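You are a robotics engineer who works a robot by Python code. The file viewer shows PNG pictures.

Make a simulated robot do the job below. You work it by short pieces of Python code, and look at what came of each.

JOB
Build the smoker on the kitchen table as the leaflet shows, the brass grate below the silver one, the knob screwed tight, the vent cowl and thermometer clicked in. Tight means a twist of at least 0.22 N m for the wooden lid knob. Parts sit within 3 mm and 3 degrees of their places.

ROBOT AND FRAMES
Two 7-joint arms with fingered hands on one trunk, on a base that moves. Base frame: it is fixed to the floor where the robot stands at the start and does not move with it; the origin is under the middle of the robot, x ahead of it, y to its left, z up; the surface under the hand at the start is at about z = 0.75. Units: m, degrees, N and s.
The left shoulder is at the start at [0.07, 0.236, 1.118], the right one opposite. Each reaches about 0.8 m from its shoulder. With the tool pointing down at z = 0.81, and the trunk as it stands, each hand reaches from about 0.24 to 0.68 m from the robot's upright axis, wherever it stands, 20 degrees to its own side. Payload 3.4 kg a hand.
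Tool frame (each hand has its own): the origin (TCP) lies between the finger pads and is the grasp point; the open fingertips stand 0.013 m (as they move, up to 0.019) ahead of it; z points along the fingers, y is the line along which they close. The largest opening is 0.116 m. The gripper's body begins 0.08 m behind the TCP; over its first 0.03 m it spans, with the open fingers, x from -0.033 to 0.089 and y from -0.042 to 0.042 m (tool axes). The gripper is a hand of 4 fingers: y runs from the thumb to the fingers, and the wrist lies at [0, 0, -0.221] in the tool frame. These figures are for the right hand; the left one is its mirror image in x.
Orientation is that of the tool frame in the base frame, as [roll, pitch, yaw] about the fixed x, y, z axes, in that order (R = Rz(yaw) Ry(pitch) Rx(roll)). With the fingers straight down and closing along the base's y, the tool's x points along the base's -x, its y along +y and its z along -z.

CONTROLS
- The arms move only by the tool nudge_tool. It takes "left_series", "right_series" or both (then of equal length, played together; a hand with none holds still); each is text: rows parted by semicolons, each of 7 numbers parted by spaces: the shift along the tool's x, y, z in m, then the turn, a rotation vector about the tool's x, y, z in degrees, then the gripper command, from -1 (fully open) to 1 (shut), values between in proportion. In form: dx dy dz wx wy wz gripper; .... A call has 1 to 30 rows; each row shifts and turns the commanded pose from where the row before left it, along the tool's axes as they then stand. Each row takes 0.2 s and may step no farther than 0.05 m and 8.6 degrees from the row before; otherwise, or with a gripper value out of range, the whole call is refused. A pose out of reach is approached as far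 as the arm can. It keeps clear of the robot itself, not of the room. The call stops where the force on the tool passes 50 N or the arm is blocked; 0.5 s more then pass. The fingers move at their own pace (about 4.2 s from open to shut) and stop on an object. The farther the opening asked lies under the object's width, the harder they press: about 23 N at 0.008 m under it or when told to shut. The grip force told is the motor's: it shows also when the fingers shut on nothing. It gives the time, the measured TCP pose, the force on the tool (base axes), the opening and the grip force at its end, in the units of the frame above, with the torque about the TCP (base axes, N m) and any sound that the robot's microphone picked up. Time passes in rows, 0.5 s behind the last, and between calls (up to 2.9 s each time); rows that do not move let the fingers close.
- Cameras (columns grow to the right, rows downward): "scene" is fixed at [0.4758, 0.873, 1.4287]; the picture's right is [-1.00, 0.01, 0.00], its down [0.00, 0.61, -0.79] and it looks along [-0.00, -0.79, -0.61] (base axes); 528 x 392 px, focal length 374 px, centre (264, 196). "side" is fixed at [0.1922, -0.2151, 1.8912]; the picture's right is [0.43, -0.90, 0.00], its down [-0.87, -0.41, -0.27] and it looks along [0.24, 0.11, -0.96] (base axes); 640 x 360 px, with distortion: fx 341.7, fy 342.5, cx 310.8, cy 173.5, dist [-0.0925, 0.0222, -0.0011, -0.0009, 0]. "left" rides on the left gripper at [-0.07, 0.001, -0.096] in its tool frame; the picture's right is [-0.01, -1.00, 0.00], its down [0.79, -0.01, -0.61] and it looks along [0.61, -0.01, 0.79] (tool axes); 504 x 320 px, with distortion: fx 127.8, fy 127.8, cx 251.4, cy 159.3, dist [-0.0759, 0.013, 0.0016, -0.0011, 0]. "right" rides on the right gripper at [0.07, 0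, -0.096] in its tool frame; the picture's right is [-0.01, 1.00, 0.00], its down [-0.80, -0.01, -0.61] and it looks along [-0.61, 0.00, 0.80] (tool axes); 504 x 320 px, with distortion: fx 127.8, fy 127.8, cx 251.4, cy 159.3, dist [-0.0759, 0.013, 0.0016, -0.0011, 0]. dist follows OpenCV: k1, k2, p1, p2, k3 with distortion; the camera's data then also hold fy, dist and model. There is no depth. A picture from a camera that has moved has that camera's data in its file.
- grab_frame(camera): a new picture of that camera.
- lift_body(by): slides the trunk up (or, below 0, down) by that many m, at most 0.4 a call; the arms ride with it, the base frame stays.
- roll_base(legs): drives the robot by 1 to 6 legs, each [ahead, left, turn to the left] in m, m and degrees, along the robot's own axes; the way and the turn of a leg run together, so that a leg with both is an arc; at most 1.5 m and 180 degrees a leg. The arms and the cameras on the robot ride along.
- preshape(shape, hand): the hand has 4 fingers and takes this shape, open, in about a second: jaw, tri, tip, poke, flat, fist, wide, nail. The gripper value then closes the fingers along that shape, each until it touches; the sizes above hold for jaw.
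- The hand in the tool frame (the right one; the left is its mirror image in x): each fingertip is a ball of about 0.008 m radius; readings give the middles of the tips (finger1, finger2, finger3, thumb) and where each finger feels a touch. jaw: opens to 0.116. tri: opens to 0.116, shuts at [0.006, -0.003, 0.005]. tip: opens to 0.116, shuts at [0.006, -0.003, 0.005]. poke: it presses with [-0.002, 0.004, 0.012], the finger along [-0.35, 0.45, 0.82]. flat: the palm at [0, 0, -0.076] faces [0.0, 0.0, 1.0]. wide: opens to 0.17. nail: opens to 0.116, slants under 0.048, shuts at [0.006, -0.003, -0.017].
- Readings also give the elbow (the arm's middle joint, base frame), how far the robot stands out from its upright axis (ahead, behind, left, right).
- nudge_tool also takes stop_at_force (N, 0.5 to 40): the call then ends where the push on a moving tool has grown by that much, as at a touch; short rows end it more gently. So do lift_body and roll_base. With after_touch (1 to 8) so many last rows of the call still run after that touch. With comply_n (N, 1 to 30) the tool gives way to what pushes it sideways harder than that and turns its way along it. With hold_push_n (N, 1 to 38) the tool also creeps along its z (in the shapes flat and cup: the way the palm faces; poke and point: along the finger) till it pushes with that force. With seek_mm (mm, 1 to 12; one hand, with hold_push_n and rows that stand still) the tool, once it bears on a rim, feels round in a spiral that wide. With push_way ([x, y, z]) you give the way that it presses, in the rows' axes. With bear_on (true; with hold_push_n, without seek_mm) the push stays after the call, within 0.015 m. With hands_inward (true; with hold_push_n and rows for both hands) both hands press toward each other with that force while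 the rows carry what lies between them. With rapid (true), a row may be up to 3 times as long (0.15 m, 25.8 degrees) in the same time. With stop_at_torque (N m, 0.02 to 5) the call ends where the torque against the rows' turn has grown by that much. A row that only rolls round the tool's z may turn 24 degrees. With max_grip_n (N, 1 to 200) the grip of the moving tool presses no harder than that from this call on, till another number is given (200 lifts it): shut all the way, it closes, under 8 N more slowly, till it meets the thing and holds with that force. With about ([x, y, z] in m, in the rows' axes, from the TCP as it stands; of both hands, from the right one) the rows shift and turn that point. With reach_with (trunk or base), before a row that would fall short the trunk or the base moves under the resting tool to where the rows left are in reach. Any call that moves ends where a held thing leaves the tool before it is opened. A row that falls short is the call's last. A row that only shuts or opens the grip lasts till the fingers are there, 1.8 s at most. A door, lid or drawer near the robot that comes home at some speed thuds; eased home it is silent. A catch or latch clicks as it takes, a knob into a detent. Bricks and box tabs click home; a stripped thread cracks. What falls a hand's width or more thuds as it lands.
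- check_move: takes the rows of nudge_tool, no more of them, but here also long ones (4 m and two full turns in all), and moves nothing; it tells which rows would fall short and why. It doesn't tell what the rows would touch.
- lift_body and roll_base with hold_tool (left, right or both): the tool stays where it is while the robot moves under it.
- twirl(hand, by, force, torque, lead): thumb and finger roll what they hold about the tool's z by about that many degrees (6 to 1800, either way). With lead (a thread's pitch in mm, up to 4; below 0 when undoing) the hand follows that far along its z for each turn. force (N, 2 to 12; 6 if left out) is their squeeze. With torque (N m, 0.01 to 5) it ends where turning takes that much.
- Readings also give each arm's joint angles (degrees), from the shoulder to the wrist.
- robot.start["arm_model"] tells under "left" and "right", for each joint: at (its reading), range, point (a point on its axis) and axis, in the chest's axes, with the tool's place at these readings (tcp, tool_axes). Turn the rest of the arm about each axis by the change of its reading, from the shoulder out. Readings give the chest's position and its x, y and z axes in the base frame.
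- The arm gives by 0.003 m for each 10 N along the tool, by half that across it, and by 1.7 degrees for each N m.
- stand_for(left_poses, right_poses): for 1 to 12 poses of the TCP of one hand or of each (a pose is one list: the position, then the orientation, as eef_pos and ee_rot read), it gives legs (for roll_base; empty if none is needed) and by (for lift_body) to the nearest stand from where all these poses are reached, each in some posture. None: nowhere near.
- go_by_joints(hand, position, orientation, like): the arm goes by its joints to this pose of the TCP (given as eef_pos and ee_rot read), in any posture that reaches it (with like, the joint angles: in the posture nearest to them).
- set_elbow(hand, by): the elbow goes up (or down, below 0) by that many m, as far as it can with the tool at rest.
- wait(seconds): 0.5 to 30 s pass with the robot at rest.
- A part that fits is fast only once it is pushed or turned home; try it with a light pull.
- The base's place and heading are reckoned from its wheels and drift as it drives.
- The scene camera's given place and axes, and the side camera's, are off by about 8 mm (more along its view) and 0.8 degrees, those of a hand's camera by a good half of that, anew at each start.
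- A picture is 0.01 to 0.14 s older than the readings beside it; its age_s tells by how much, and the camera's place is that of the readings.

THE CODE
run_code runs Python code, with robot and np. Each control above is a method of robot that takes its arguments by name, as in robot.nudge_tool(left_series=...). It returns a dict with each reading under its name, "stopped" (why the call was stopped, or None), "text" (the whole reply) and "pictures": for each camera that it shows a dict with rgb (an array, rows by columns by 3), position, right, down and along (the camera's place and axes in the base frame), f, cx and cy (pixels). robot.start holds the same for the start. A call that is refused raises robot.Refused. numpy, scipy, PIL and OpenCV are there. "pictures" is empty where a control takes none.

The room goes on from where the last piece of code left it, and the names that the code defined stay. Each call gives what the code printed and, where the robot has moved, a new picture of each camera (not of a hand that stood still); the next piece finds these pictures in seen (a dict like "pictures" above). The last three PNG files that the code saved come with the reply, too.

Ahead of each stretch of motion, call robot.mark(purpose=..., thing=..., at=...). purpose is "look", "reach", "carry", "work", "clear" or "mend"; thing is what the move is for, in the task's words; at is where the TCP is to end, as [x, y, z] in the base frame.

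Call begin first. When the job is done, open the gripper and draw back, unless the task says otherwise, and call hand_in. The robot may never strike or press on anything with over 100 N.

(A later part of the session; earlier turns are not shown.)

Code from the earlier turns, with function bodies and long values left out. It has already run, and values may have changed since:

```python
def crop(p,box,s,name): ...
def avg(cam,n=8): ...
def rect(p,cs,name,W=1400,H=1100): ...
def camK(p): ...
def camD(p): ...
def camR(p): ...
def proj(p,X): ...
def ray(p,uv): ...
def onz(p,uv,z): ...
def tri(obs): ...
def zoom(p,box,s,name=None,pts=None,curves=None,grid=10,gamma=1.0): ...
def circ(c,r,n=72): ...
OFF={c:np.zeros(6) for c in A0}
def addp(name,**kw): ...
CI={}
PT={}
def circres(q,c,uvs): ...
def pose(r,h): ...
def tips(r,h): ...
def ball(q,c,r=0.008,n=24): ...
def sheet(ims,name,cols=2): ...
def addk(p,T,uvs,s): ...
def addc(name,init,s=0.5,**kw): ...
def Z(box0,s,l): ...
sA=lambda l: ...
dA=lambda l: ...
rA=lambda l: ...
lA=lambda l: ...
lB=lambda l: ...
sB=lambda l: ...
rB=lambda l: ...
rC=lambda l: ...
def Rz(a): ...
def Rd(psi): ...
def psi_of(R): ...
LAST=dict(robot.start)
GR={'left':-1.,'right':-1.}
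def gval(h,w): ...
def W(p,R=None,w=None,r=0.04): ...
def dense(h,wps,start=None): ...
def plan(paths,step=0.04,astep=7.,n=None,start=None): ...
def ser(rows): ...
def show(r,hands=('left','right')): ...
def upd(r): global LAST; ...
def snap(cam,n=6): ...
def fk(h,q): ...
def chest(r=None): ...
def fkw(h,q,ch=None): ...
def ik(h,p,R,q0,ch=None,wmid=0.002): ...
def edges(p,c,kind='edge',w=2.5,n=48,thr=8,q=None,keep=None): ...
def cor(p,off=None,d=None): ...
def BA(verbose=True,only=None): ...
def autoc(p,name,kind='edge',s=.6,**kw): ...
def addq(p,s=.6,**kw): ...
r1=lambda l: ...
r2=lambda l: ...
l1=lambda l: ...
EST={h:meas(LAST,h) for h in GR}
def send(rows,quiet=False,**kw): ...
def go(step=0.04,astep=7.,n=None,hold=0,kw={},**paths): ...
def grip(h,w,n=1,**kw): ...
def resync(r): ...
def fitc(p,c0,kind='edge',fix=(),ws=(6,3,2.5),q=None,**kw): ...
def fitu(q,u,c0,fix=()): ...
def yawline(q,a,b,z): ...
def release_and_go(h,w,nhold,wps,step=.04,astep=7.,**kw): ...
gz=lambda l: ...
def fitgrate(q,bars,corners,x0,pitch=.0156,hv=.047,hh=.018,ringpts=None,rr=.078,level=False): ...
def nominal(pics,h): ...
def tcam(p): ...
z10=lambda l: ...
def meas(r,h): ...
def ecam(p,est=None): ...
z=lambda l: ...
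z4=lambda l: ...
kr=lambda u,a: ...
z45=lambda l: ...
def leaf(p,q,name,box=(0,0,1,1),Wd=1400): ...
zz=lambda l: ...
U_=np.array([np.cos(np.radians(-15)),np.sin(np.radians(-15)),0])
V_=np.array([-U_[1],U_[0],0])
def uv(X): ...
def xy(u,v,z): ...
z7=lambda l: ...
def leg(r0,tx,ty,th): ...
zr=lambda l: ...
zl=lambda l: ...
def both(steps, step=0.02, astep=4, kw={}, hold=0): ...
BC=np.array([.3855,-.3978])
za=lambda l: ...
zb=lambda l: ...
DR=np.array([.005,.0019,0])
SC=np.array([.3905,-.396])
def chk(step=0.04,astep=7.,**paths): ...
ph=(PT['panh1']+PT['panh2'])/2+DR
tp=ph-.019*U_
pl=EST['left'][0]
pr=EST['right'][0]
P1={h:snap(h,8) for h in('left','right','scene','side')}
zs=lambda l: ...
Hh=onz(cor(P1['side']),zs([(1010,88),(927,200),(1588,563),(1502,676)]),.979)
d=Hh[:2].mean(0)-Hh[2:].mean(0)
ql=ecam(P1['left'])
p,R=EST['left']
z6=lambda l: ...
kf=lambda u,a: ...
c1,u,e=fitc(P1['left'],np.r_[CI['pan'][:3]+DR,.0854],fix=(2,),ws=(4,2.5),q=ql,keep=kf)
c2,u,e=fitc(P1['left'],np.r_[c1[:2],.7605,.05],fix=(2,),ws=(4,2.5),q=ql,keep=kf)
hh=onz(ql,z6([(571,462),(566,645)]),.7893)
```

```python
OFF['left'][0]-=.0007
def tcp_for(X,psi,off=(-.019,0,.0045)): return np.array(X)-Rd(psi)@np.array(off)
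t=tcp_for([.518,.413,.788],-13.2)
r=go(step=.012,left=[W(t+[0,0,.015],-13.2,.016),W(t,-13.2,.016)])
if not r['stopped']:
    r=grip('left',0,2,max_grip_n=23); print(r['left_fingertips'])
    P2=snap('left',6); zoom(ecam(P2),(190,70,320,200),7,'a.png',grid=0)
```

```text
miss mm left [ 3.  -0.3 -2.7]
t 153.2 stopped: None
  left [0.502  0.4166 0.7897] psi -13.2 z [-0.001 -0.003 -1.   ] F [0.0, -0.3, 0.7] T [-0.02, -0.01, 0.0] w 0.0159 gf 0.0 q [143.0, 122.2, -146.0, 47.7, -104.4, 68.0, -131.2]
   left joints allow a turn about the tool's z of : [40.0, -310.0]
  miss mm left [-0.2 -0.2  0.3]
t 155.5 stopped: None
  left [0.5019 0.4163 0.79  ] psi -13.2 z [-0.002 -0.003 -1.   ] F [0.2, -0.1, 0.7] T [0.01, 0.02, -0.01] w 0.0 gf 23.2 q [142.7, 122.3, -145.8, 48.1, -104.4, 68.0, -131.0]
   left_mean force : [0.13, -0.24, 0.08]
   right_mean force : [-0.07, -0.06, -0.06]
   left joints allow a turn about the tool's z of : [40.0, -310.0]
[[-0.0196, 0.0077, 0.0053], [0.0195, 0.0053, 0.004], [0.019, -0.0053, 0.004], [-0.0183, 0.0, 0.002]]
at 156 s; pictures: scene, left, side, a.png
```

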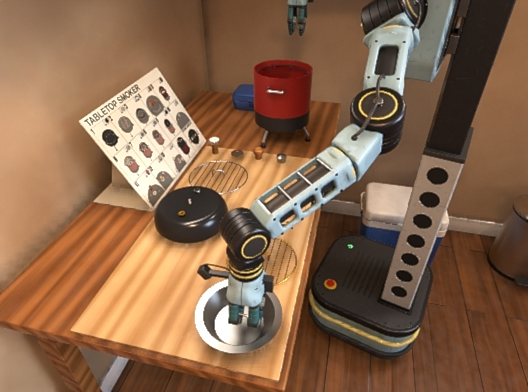

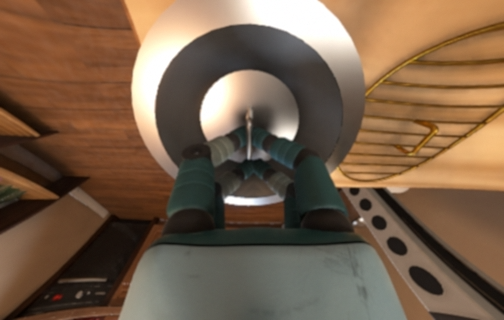

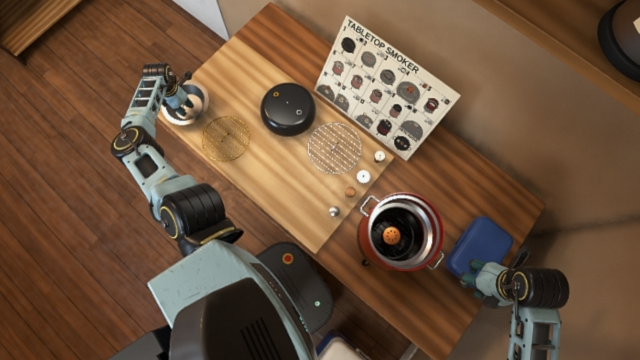

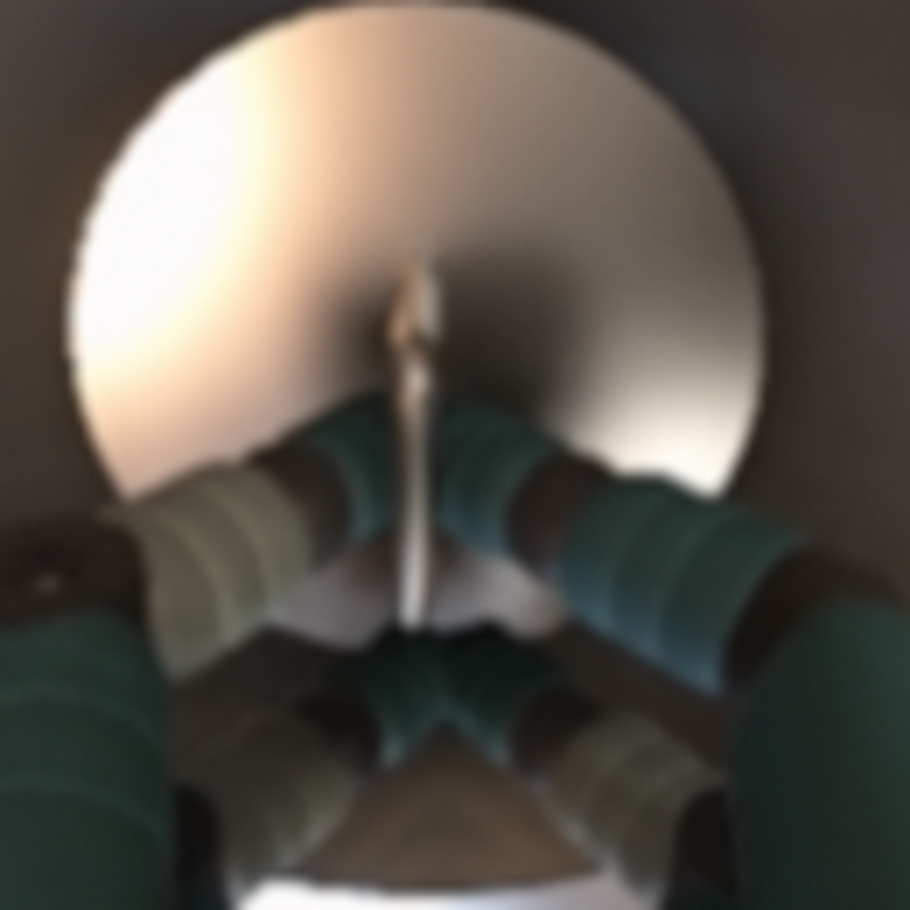

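```python
ql2=ecam(P2); p,R=EST['left']; z7b=lambda l:Z((190,70),7,l)
kf=lambda u,a:u[1]<135 or 238<u[0]<270
c1b,u,e=fitc(P2,c1,fix=(3,),ws=(6,4,2.5),q=ql2,keep=kf); print(c1b,e,len(u),R.T@(c1b[:3]-p))
c2b,u,e=fitc(P2,c2,fix=(3,),ws=(6,4,2.5),q=ql2,keep=lambda u,a:u[1]<138); print(c2b,e,len(u),R.T@(c2b[:3]-p))
for zt in(.786,.789,.792,.795):
    hh=onz(ql2,z7b([(413,335),(412,615)]),zt); print(zt,(hh-p)@R, np.linalg.norm(hh[0]-hh[1]))
print(LAST['text'])
```

```text
[0.5203 0.4168 0.8023 0.0865] 0.20442653345228926 19 [-0.0174  0.0039 -0.0124]
[0.5208 0.4171 0.7671 0.0497] 0.09728753599380965 28 [-0.0179  0.0045  0.0228]
0.786 [[-0.0339  0.0047  0.0039]
 [ 0.0073  0.005   0.0039]] 0.0412189670688188
0.789 [[-0.035   0.0046  0.0009]
 [ 0.0051  0.0049  0.0009]] 0.040031678915482455
0.792 [[-0.036   0.0046 -0.0021]
 [ 0.0028  0.0049 -0.0021]] 0.03884439076214599
0.795 [[-0.037   0.0045 -0.0051]
 [ 0.0006  0.0048 -0.0051]] 0.03765710260880963
clock: 155.5
left_eef_pos: [0.5019, 0.4163, 0.79]
left_ee_rot: [-179.8, -0.1, 166.8]
left_ft_force: [0.2, -0.1, 0.7]
left_mean force: [0.13, -0.24, 0.08]
left_ft_torque: [0.01, 0.02, -0.01]
left_grip_width: 0.0
left_finger_force: 23.2
left_shape: jaw
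left_fingertips: [[-0.0196, 0.0077, 0.0053], [0.0195, 0.0053, 0.004], [0.019, -0.0053, 0.004], [-0.0183, 0.0, 0.002]]
left_joint angles: [142.7, 122.3, -145.8, 48.1, -104.4, 68.0, -131.0]
left_elbow: [0.2643, 0.2601, 1.1319]
right_eef_pos: [0.3322, -0.5709, 1.0896]
right_ee_rot: [179.8, 0.0, -15.0]
right_ft_force: [0.2, 1.0, 0.0]
right_mean force: [-0.07, -0.06, -0.06]
right_ft_torque: [0.01, -0.01, 0.01]
right_grip_width: 0.021
right_finger_force: 0.0
right_shape: jaw
right_fingertips: [[0.018, 0.0177, 0.0039], [-0.0194, 0.0179, 0.004], [-0.019, -0.0166, 0.0051], [0.0184, -0.0185, 0.0036]]
right_joint angles: [87.8, 48.3, -77.0, 98.4, -89.9, 101.4, -55.4]
right_elbow: [0.0425, -0.6444, 1.2533]
left joints allow a turn about the tool's z of: [40.0, -310.0]
trunk travel left (down, up): [-0.76, 0.18]
robot x, y, heading: [0.0189, -0.1438, -30.4]
stands out: [0.583, 0.263, 0.784, 0.49]
chest position: [0.0229, -0.1437, 1.2528]
chest axes: [[0.8621, -0.5068, -0.0017], [0.5068, 0.8621, -0.0015], [0.0022, 0.0004, 1.0]]
at 156 s; pictures: none, as the robot has not moved
```

```python
r=upd(robot.wait(seconds=.6)); show(r,['left']); print(r['left_fingertips'])
s_=snap('scene',4)
sheet([zoom(cor(P1['scene']),(185,265,295,365),7,grid=0,curves=[circ(CI['pan'][:3],.0854)]),zoom(cor(s_),(185,265,295,365),7,grid=0,curves=[circ(CI['pan'][:3],.0854)])],'a.png')
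```

```text
t 156.1 stopped: None
  left [0.5016 0.4164 0.79  ] psi -13.2 z [-0.002 -0.003 -1.   ] F [0.2, 0.2, 0.2] T [0.0, 0.02, -0.02] w 0.0 gf 23.5 q [142.6, 122.3, -145.8, 48.1, -104.4, 68.1, -131.0]
   left_mean force : [-0.06, -0.14, 0.11]
   right_mean force : [-0.04, 0.37, 0.1]
[[-0.0196, 0.0077, 0.0053], [0.0195, 0.0053, 0.004], [0.019, -0.0053, 0.004], [-0.0183, 0.0, 0.002]]
at 156 s; pictures: scene, side, a.png
```

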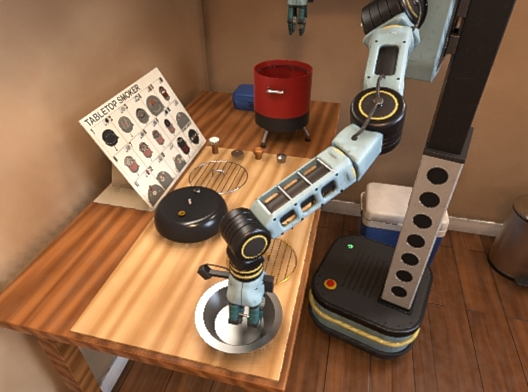

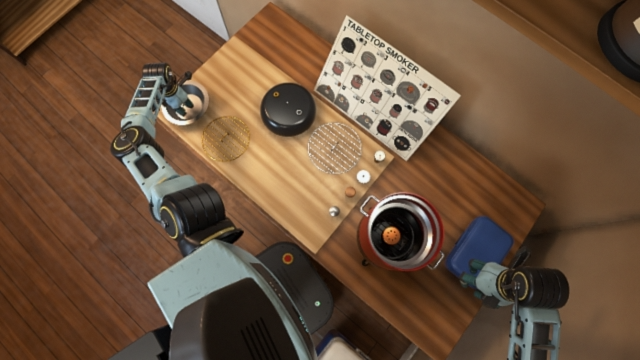

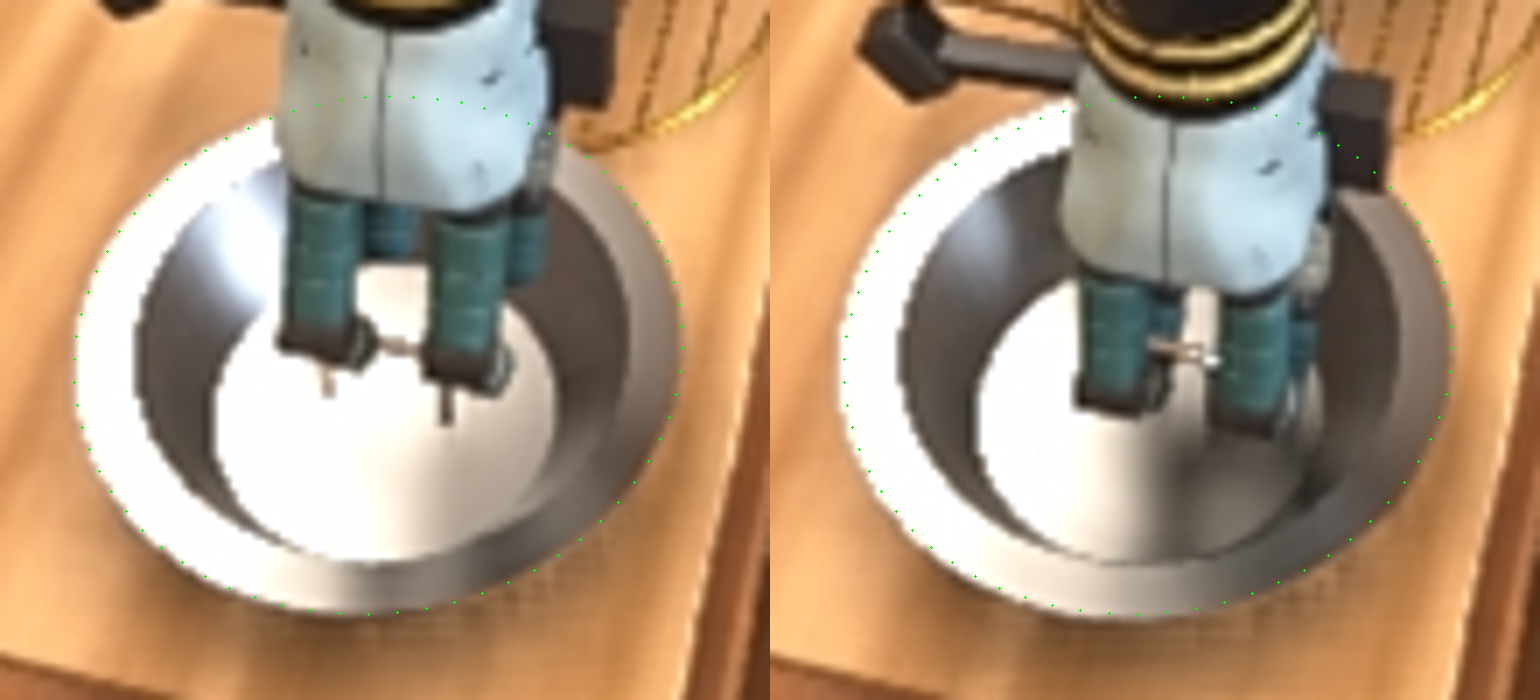

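```python
robot.mark(purpose='carry',thing='water pan onto the lower ledge in the barrel',at=[.372,-.395,.915])
p,R=EST['left']
r=go(step=.015,hold=2,left=[W(p+[0,-.004,.045],R)]); print(r['left_fingertips'])
def inhand(h,circs,ws=(6,4,2.5),n=4,name=None,box=(120,0,385,215),**kw):
    pic=snap(h,n); q=ecam(pic); p,R=EST[h]; out=[]; cv=[]
    for (c0,rad,keep) in circs:
        c,u,e=fitc(pic,np.r_[p+R@np.array(c0),rad],fix=(3,),ws=ws,q=q,keep=keep,**kw); out.append(R.T@(c[:3]-p)); cv.append(circ(c[:3],rad)); print('  in hand',out[-1],'world',c[:3],'err %.2f n %d'%(e,len(u)))
    if name: zoom(q,box,5,name,grid=0,curves=cv,gamma=.7)
    return pic,out
panc=[([-.0174,.0039,-.0124],.0865,kf),([-.0179,.0045,.0228],.0497,lambda u,a:u[1]<138)]
_,o=inhand('left',panc)
t=np.r_[SC,0]-Rd(-15)@np.r_[o[0][:2],0]
chk(step=.06,left=[W([p[0],.25,1.07],-15,r=.2),W([t[0],t[1],1.07],-15,r=.03),W([t[0],t[1],.91],-15)])
```

```text
miss mm left [ 0.5 -0.1  2.4]
t 157.8 stopped: None
  left [0.5026 0.4131 0.8373] psi -13.2 z [-0.002 -0.003 -1.   ] F [-0.1, -0.7, -1.9] T [0.01, 0.04, -0.04] w 0.0 gf 23.0 q [133.4, 124.4, -132.2, 59.5, -108.0, 75.3, -126.5]
   left_mean force : [-0.14, -0.3, -1.32]
   right_mean force : [0.08, -0.27, 0.07]
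   left joints allow a turn about the tool's z of : [40.0, -310.0]
[[-0.0196, 0.0077, 0.0053], [0.0195, 0.0053, 0.004], [0.019, -0.0053, 0.004], [-0.0183, 0.0, 0.002]]
  in hand [-0.0175  0.0034 -0.0122] world [0.5204 0.4123 0.8481] err 0.32 n 20
  in hand [-0.0178  0.004   0.0235] world [0.5208 0.4127 0.8124] err 0.11 n 26
rows 21
every row is in reach
at 158 s; pictures: scene, left, side
```

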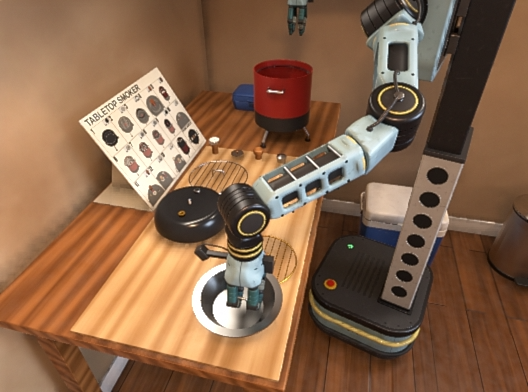

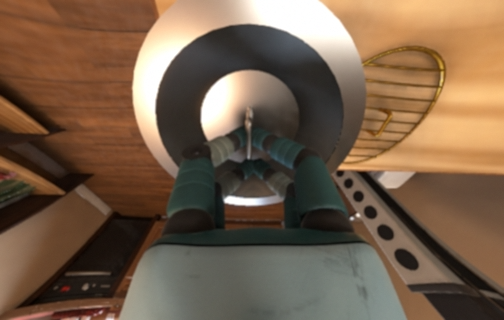

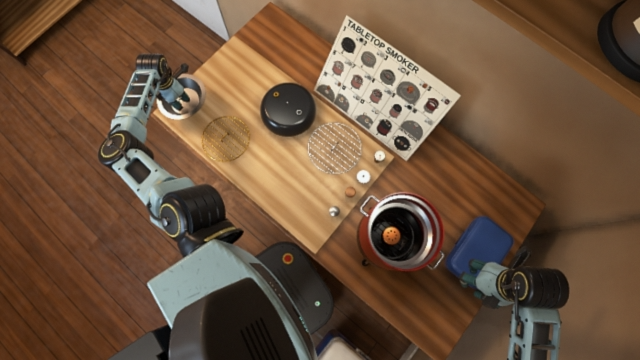

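```python
r=go(step=.036,left=[W([p[0],.2,1.07],-15,r=.2),W([t[0],t[1],1.068],-15,r=.025),W([t[0],t[1],1.02],-15)]); print(r['left_fingertips'])
P3,o=inhand('left',panc,name='a.png',ws=(3,2.5))
P3r=snap('right',6); zoom(ecam(P3r),(0,0,250,180),5,'b.png',grid=0,gamma=.7)
```

```text
miss mm left [-2.9  1.9 -2.6]
t 164.9 stopped: None
  left [ 0.37   -0.394   1.0166] psi -15.2 z [ 0.004  0.002 -1.   ] F [0.7, -0.1, -1.0] T [0.02, 0.04, 0.0] w 0.0 gf 23.0 q [96.0, 9.7, -98.7, 90.3, -84.4, 82.4, 5.1]
   left joints allow a turn about the tool's z of : [170.0, -170.0]
[[-0.0196, 0.0077, 0.0053], [0.0195, 0.0053, 0.004], [0.019, -0.0053, 0.004], [-0.0183, 0.0, 0.002]]
  in hand [-0.0174  0.0042 -0.012 ] world [ 0.3877 -0.3934  1.0295] err 0.12 n 19
  in hand [-0.0174  0.0043  0.0238] world [ 0.3879 -0.3932  0.9937] err 0.06 n 28
at 165 s; pictures: scene, left, side, a.png, b.png
```

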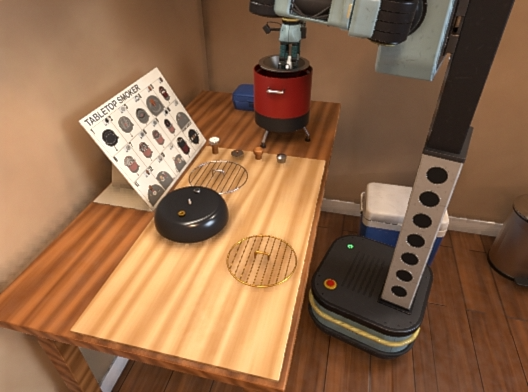

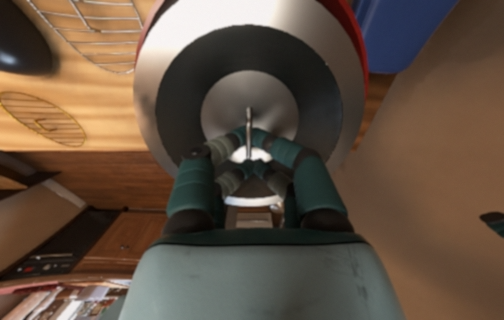

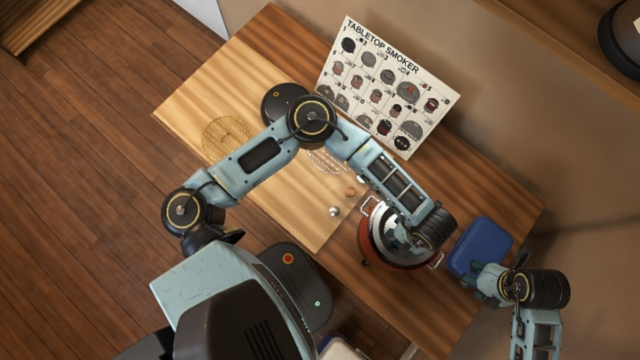

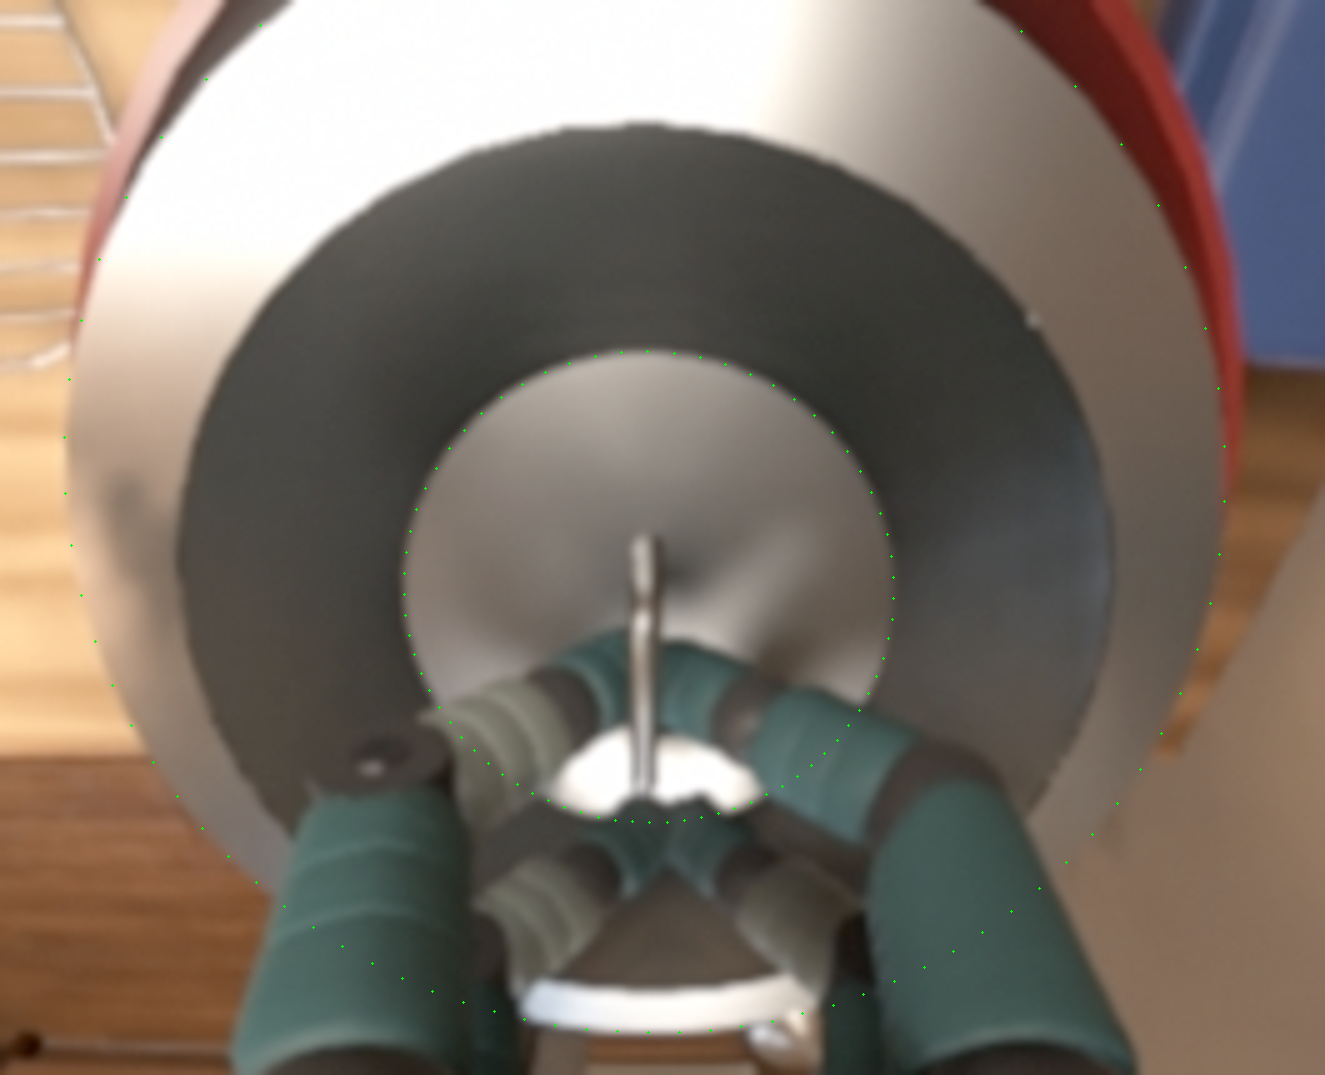

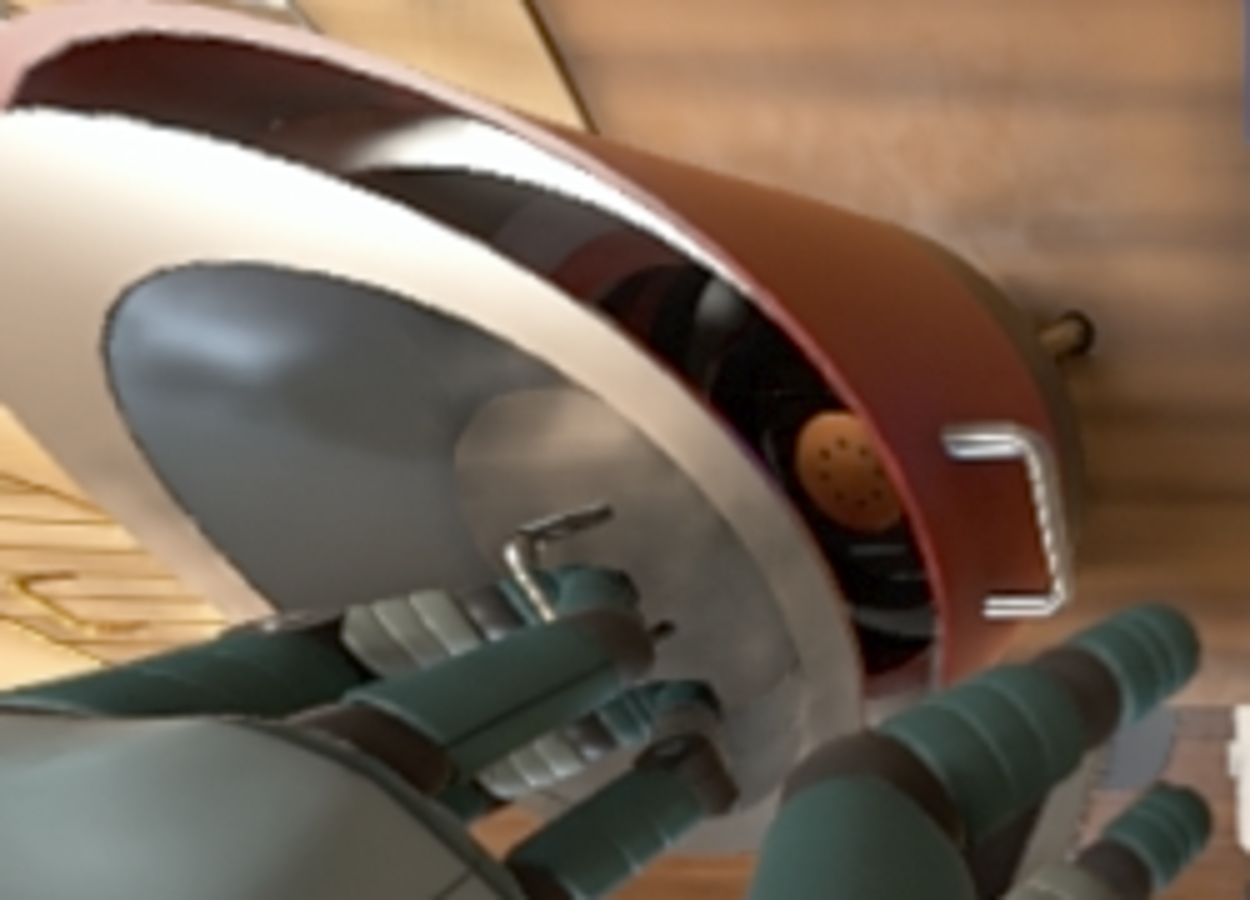

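```python
z5=lambda l:Z((120,0),5,l); q=ecam(P3); p,R=EST['left']
cb=fitu(q,z5([(183,0),(120,130),(82,270),(1132,0),(1205,160),(1246,380),(1238,490)]),np.r_[SC,1.009,.1],fix=(2,))
qr=ecam(P3r); zq=lambda l:Z((0,0),5,l)
fitu(qr,zq([(300,30),(560,135),(760,290),(880,440),(945,620)]),np.r_[SC,1.009,.1],fix=(2,3))
fitu(qr,zq([(60,108),(350,180),(600,315),(780,490),(862,690),(110,505),(210,610)]),np.r_[SC,1.03,.0865],fix=(3,))
d=np.r_[SC-(p+R@o[0])[:2],0]
r=go(step=.01,left=[W(p+d+[0,0,-.01],R),W(p+d+[0,0,-.029],R)])
P4,o=inhand('left',panc,name='a.png',ws=(2,1.5),box=(90,0,415,235)); p,R=EST['left']
cb,u,e=fitc(P4,np.r_[SC,1.009,.1],fix=(2,),ws=(5,3),q=ecam(P4),keep=lambda u,a:u[1]<185 or 225<u[0]<280); print('barrel',cb,e,len(u))
```

```text
fit [ 0.3898 -0.396   1.009   0.1005] rms px 0.30
  fit [ 0.3912 -0.3953  1.009   0.1   ] rms px 0.54
  fit [ 0.3891 -0.3894  1.0266  0.0865] rms px 0.65
  miss mm left [-0.6 -2.   2. ]
t 166.5 stopped: None
  left [ 0.3719 -0.3974  0.9903] psi -15.2 z [ 0.004  0.002 -1.   ] F [-0.2, 0.4, -1.5] T [0.01, 0.02, 0.03] w 0.0 gf 22.9 q [93.3, 8.6, -100.7, 88.3, -86.7, 80.0, 4.4]
   left joints allow a turn about the tool's z of : [170.0, -170.0]
  in hand [-0.018   0.0034 -0.0121] world [ 0.3906 -0.3977  1.0014] err 0.40 n 19
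  in hand [-0.0178  0.0035  0.0238] world [ 0.3906 -0.3975  0.9655] err 0.12 n 28
barrel [ 0.3929 -0.3961  1.009   0.0984] 0.25248266758754057 25
at 167 s; pictures: scene, left, side, a.png
```

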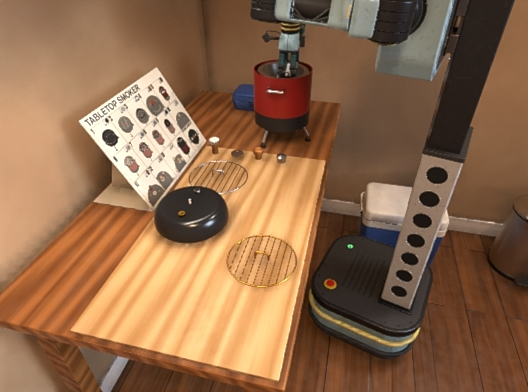

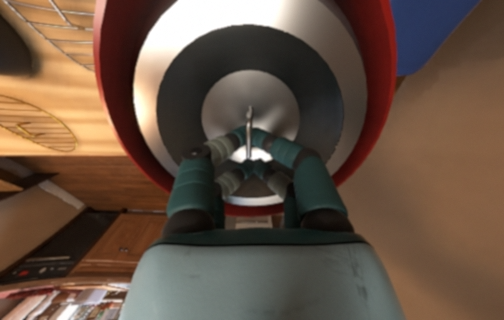

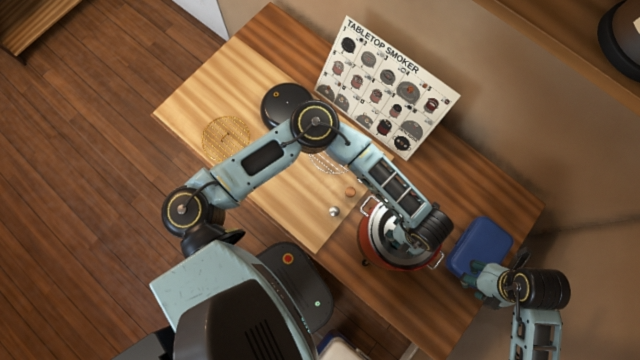

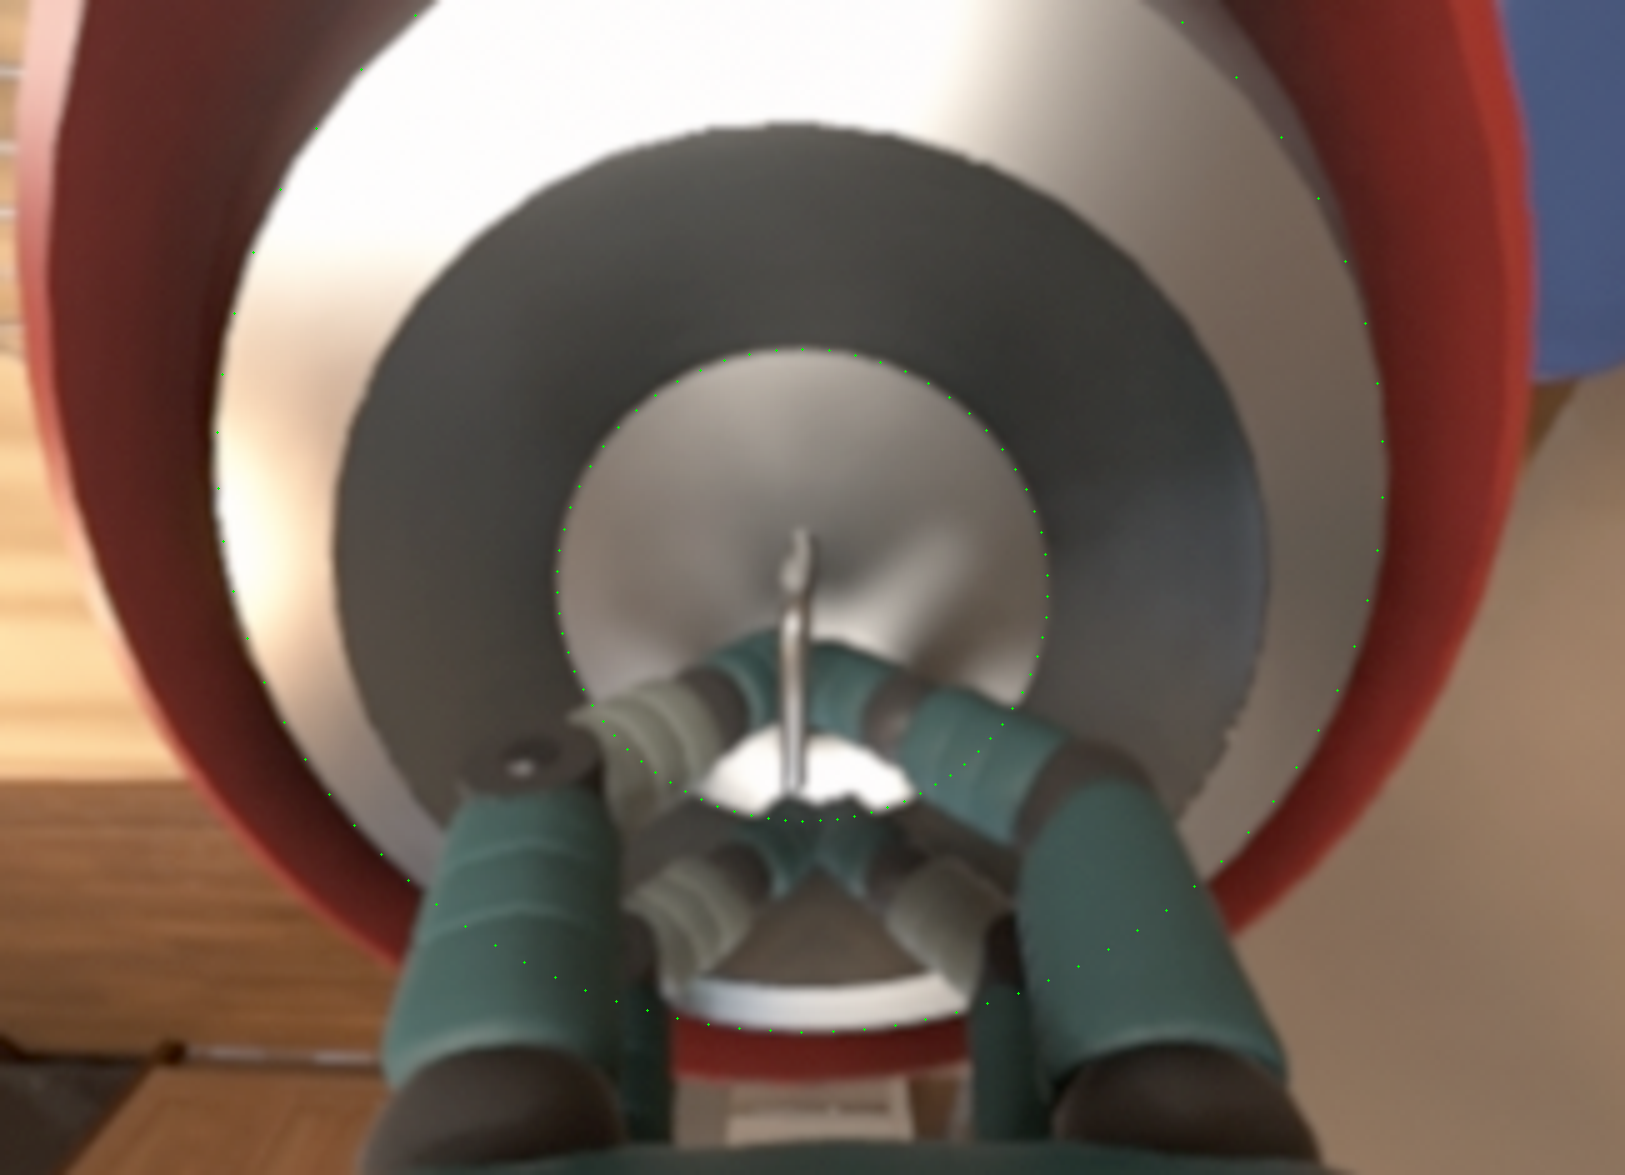

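```python
d=np.array([.0009,.0015,0])
r=go(step=.008,left=[W(p+d+[0,0,-.005],R,r=.003),W(np.r_[(p+d)[:2],.932],R)],kw=dict(stop_at_force=3))
P5,o=inhand('left',panc,name='a.png',ws=(2,1.5),box=(90,0,415,235),n=8); p,R=EST['left']
P5r=snap('right',6); zoom(ecam(P5r),(0,0,250,180),5,'b.png',grid=0,gamma=.6)
```

```text
miss mm left [-0.5 -2.4  0.7]
t 169.5 stopped: None
  left [ 0.3733 -0.3976  0.9328] psi -15.2 z [ 0.004  0.002 -1.   ] F [0.4, 0.4, -1.5] T [-0.03, 0.04, 0.01] w 0.0 gf 23.5 q [87.8, 7.2, -104.9, 85.6, -91.4, 74.8, 4.2]
   left joints allow a turn about the tool's z of : [170.0, -170.0]
  in hand [-0.0173  0.0038 -0.0121] world [ 0.3907 -0.3966  0.9444] err 0.07 n 11
  in hand [-0.0177  0.004   0.0239] world [ 0.3914 -0.3964  0.9084] err 0.09 n 28
at 169 s; pictures: scene, left, side, a.png, b.png
```

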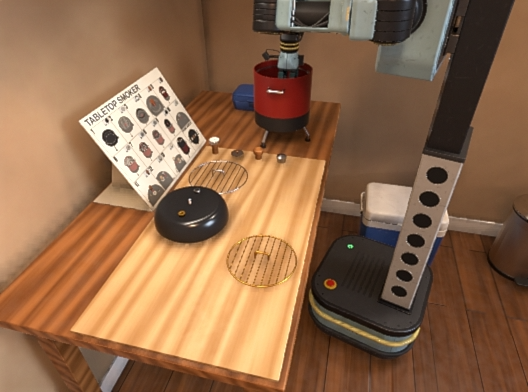

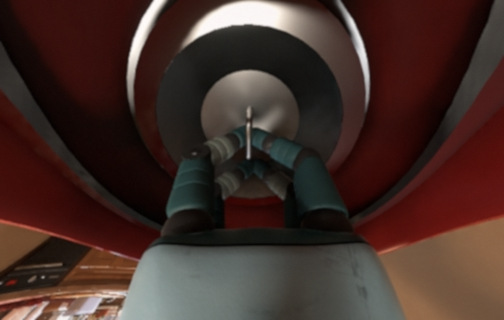

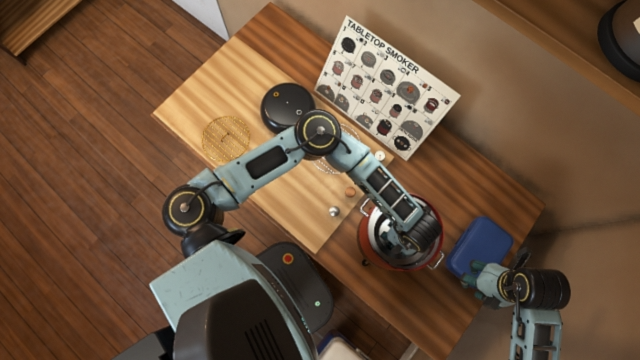

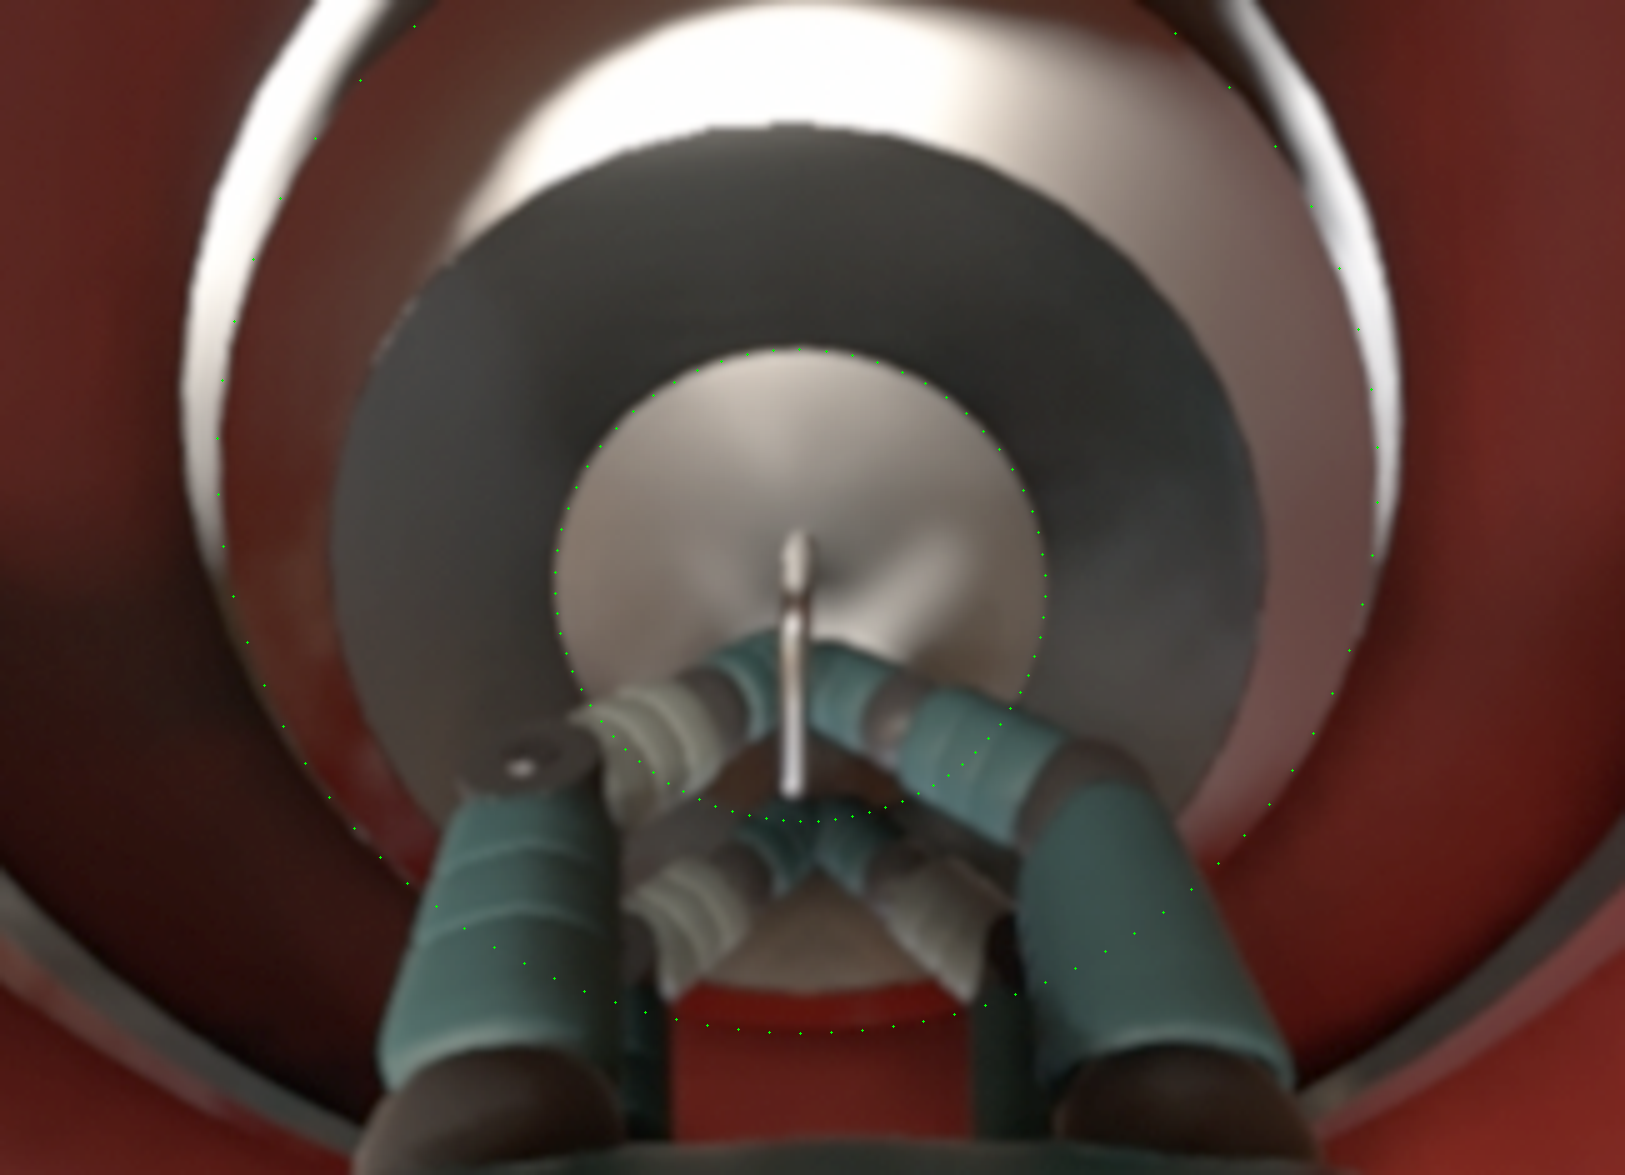

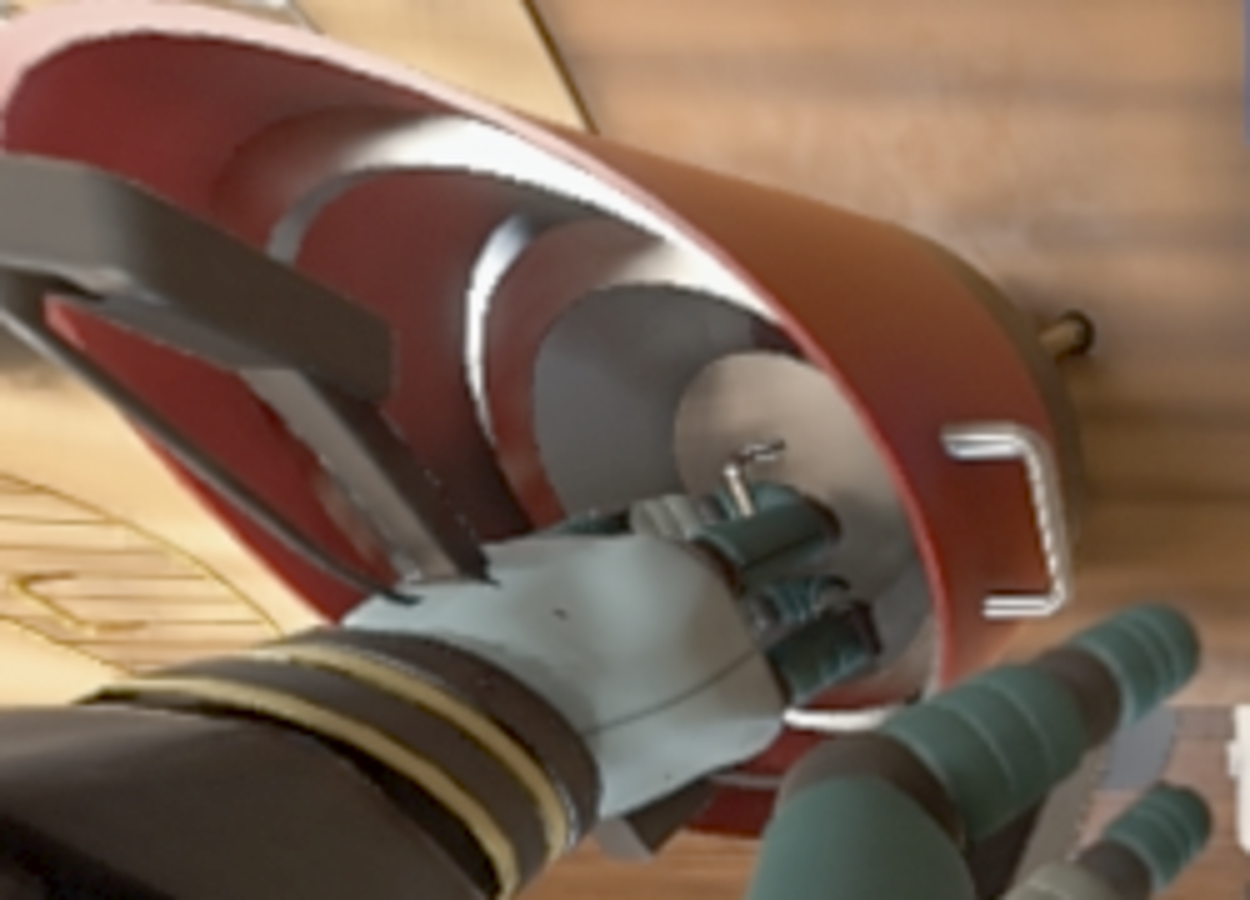

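```python
d=V_*.001
r=go(step=.005,hold=2,left=[W(p+d+[0,0,-.005],R,r=.003),W(np.r_[(p+d)[:2],.9135],R)],kw=dict(stop_at_force=4))
P6,o=inhand('left',[([-.0175,.0039,-.014],.0865,kf),([-.0177,.004,.022],.0497,lambda u,a:u[1]<138)],name='a.png',ws=(4,2.5,1.5),box=(90,0,415,235),n=8); p,R=EST['left']
```

```text
miss mm left [-0.4 -0.7 -0.7]
t 171.9 stopped: None
  left [ 0.374  -0.396   0.9123] psi -15.2 z [ 0.004  0.002 -1.   ] F [0.1, 0.1, 0.1] T [0.02, -0.03, -0.01] w 0.0 gf 3.0 q [85.9, 6.8, -106.3, 84.3, -92.9, 73.0, 3.9]
   left_mean force : [0.18, 0.03, -0.09]
   right_mean force : [0.14, 0.04, -0.06]
   left joints allow a turn about the tool's z of : [170.0, -170.0]
  in hand [-0.0171  0.0037 -0.0162] world [ 0.3906 -0.3959  0.9295] err 0.14 n 18
  in hand [-0.0172  0.0039  0.0191] world [ 0.391  -0.3957  0.8942] err 0.09 n 24
at 172 s; pictures: scene, left, side, a.png
```

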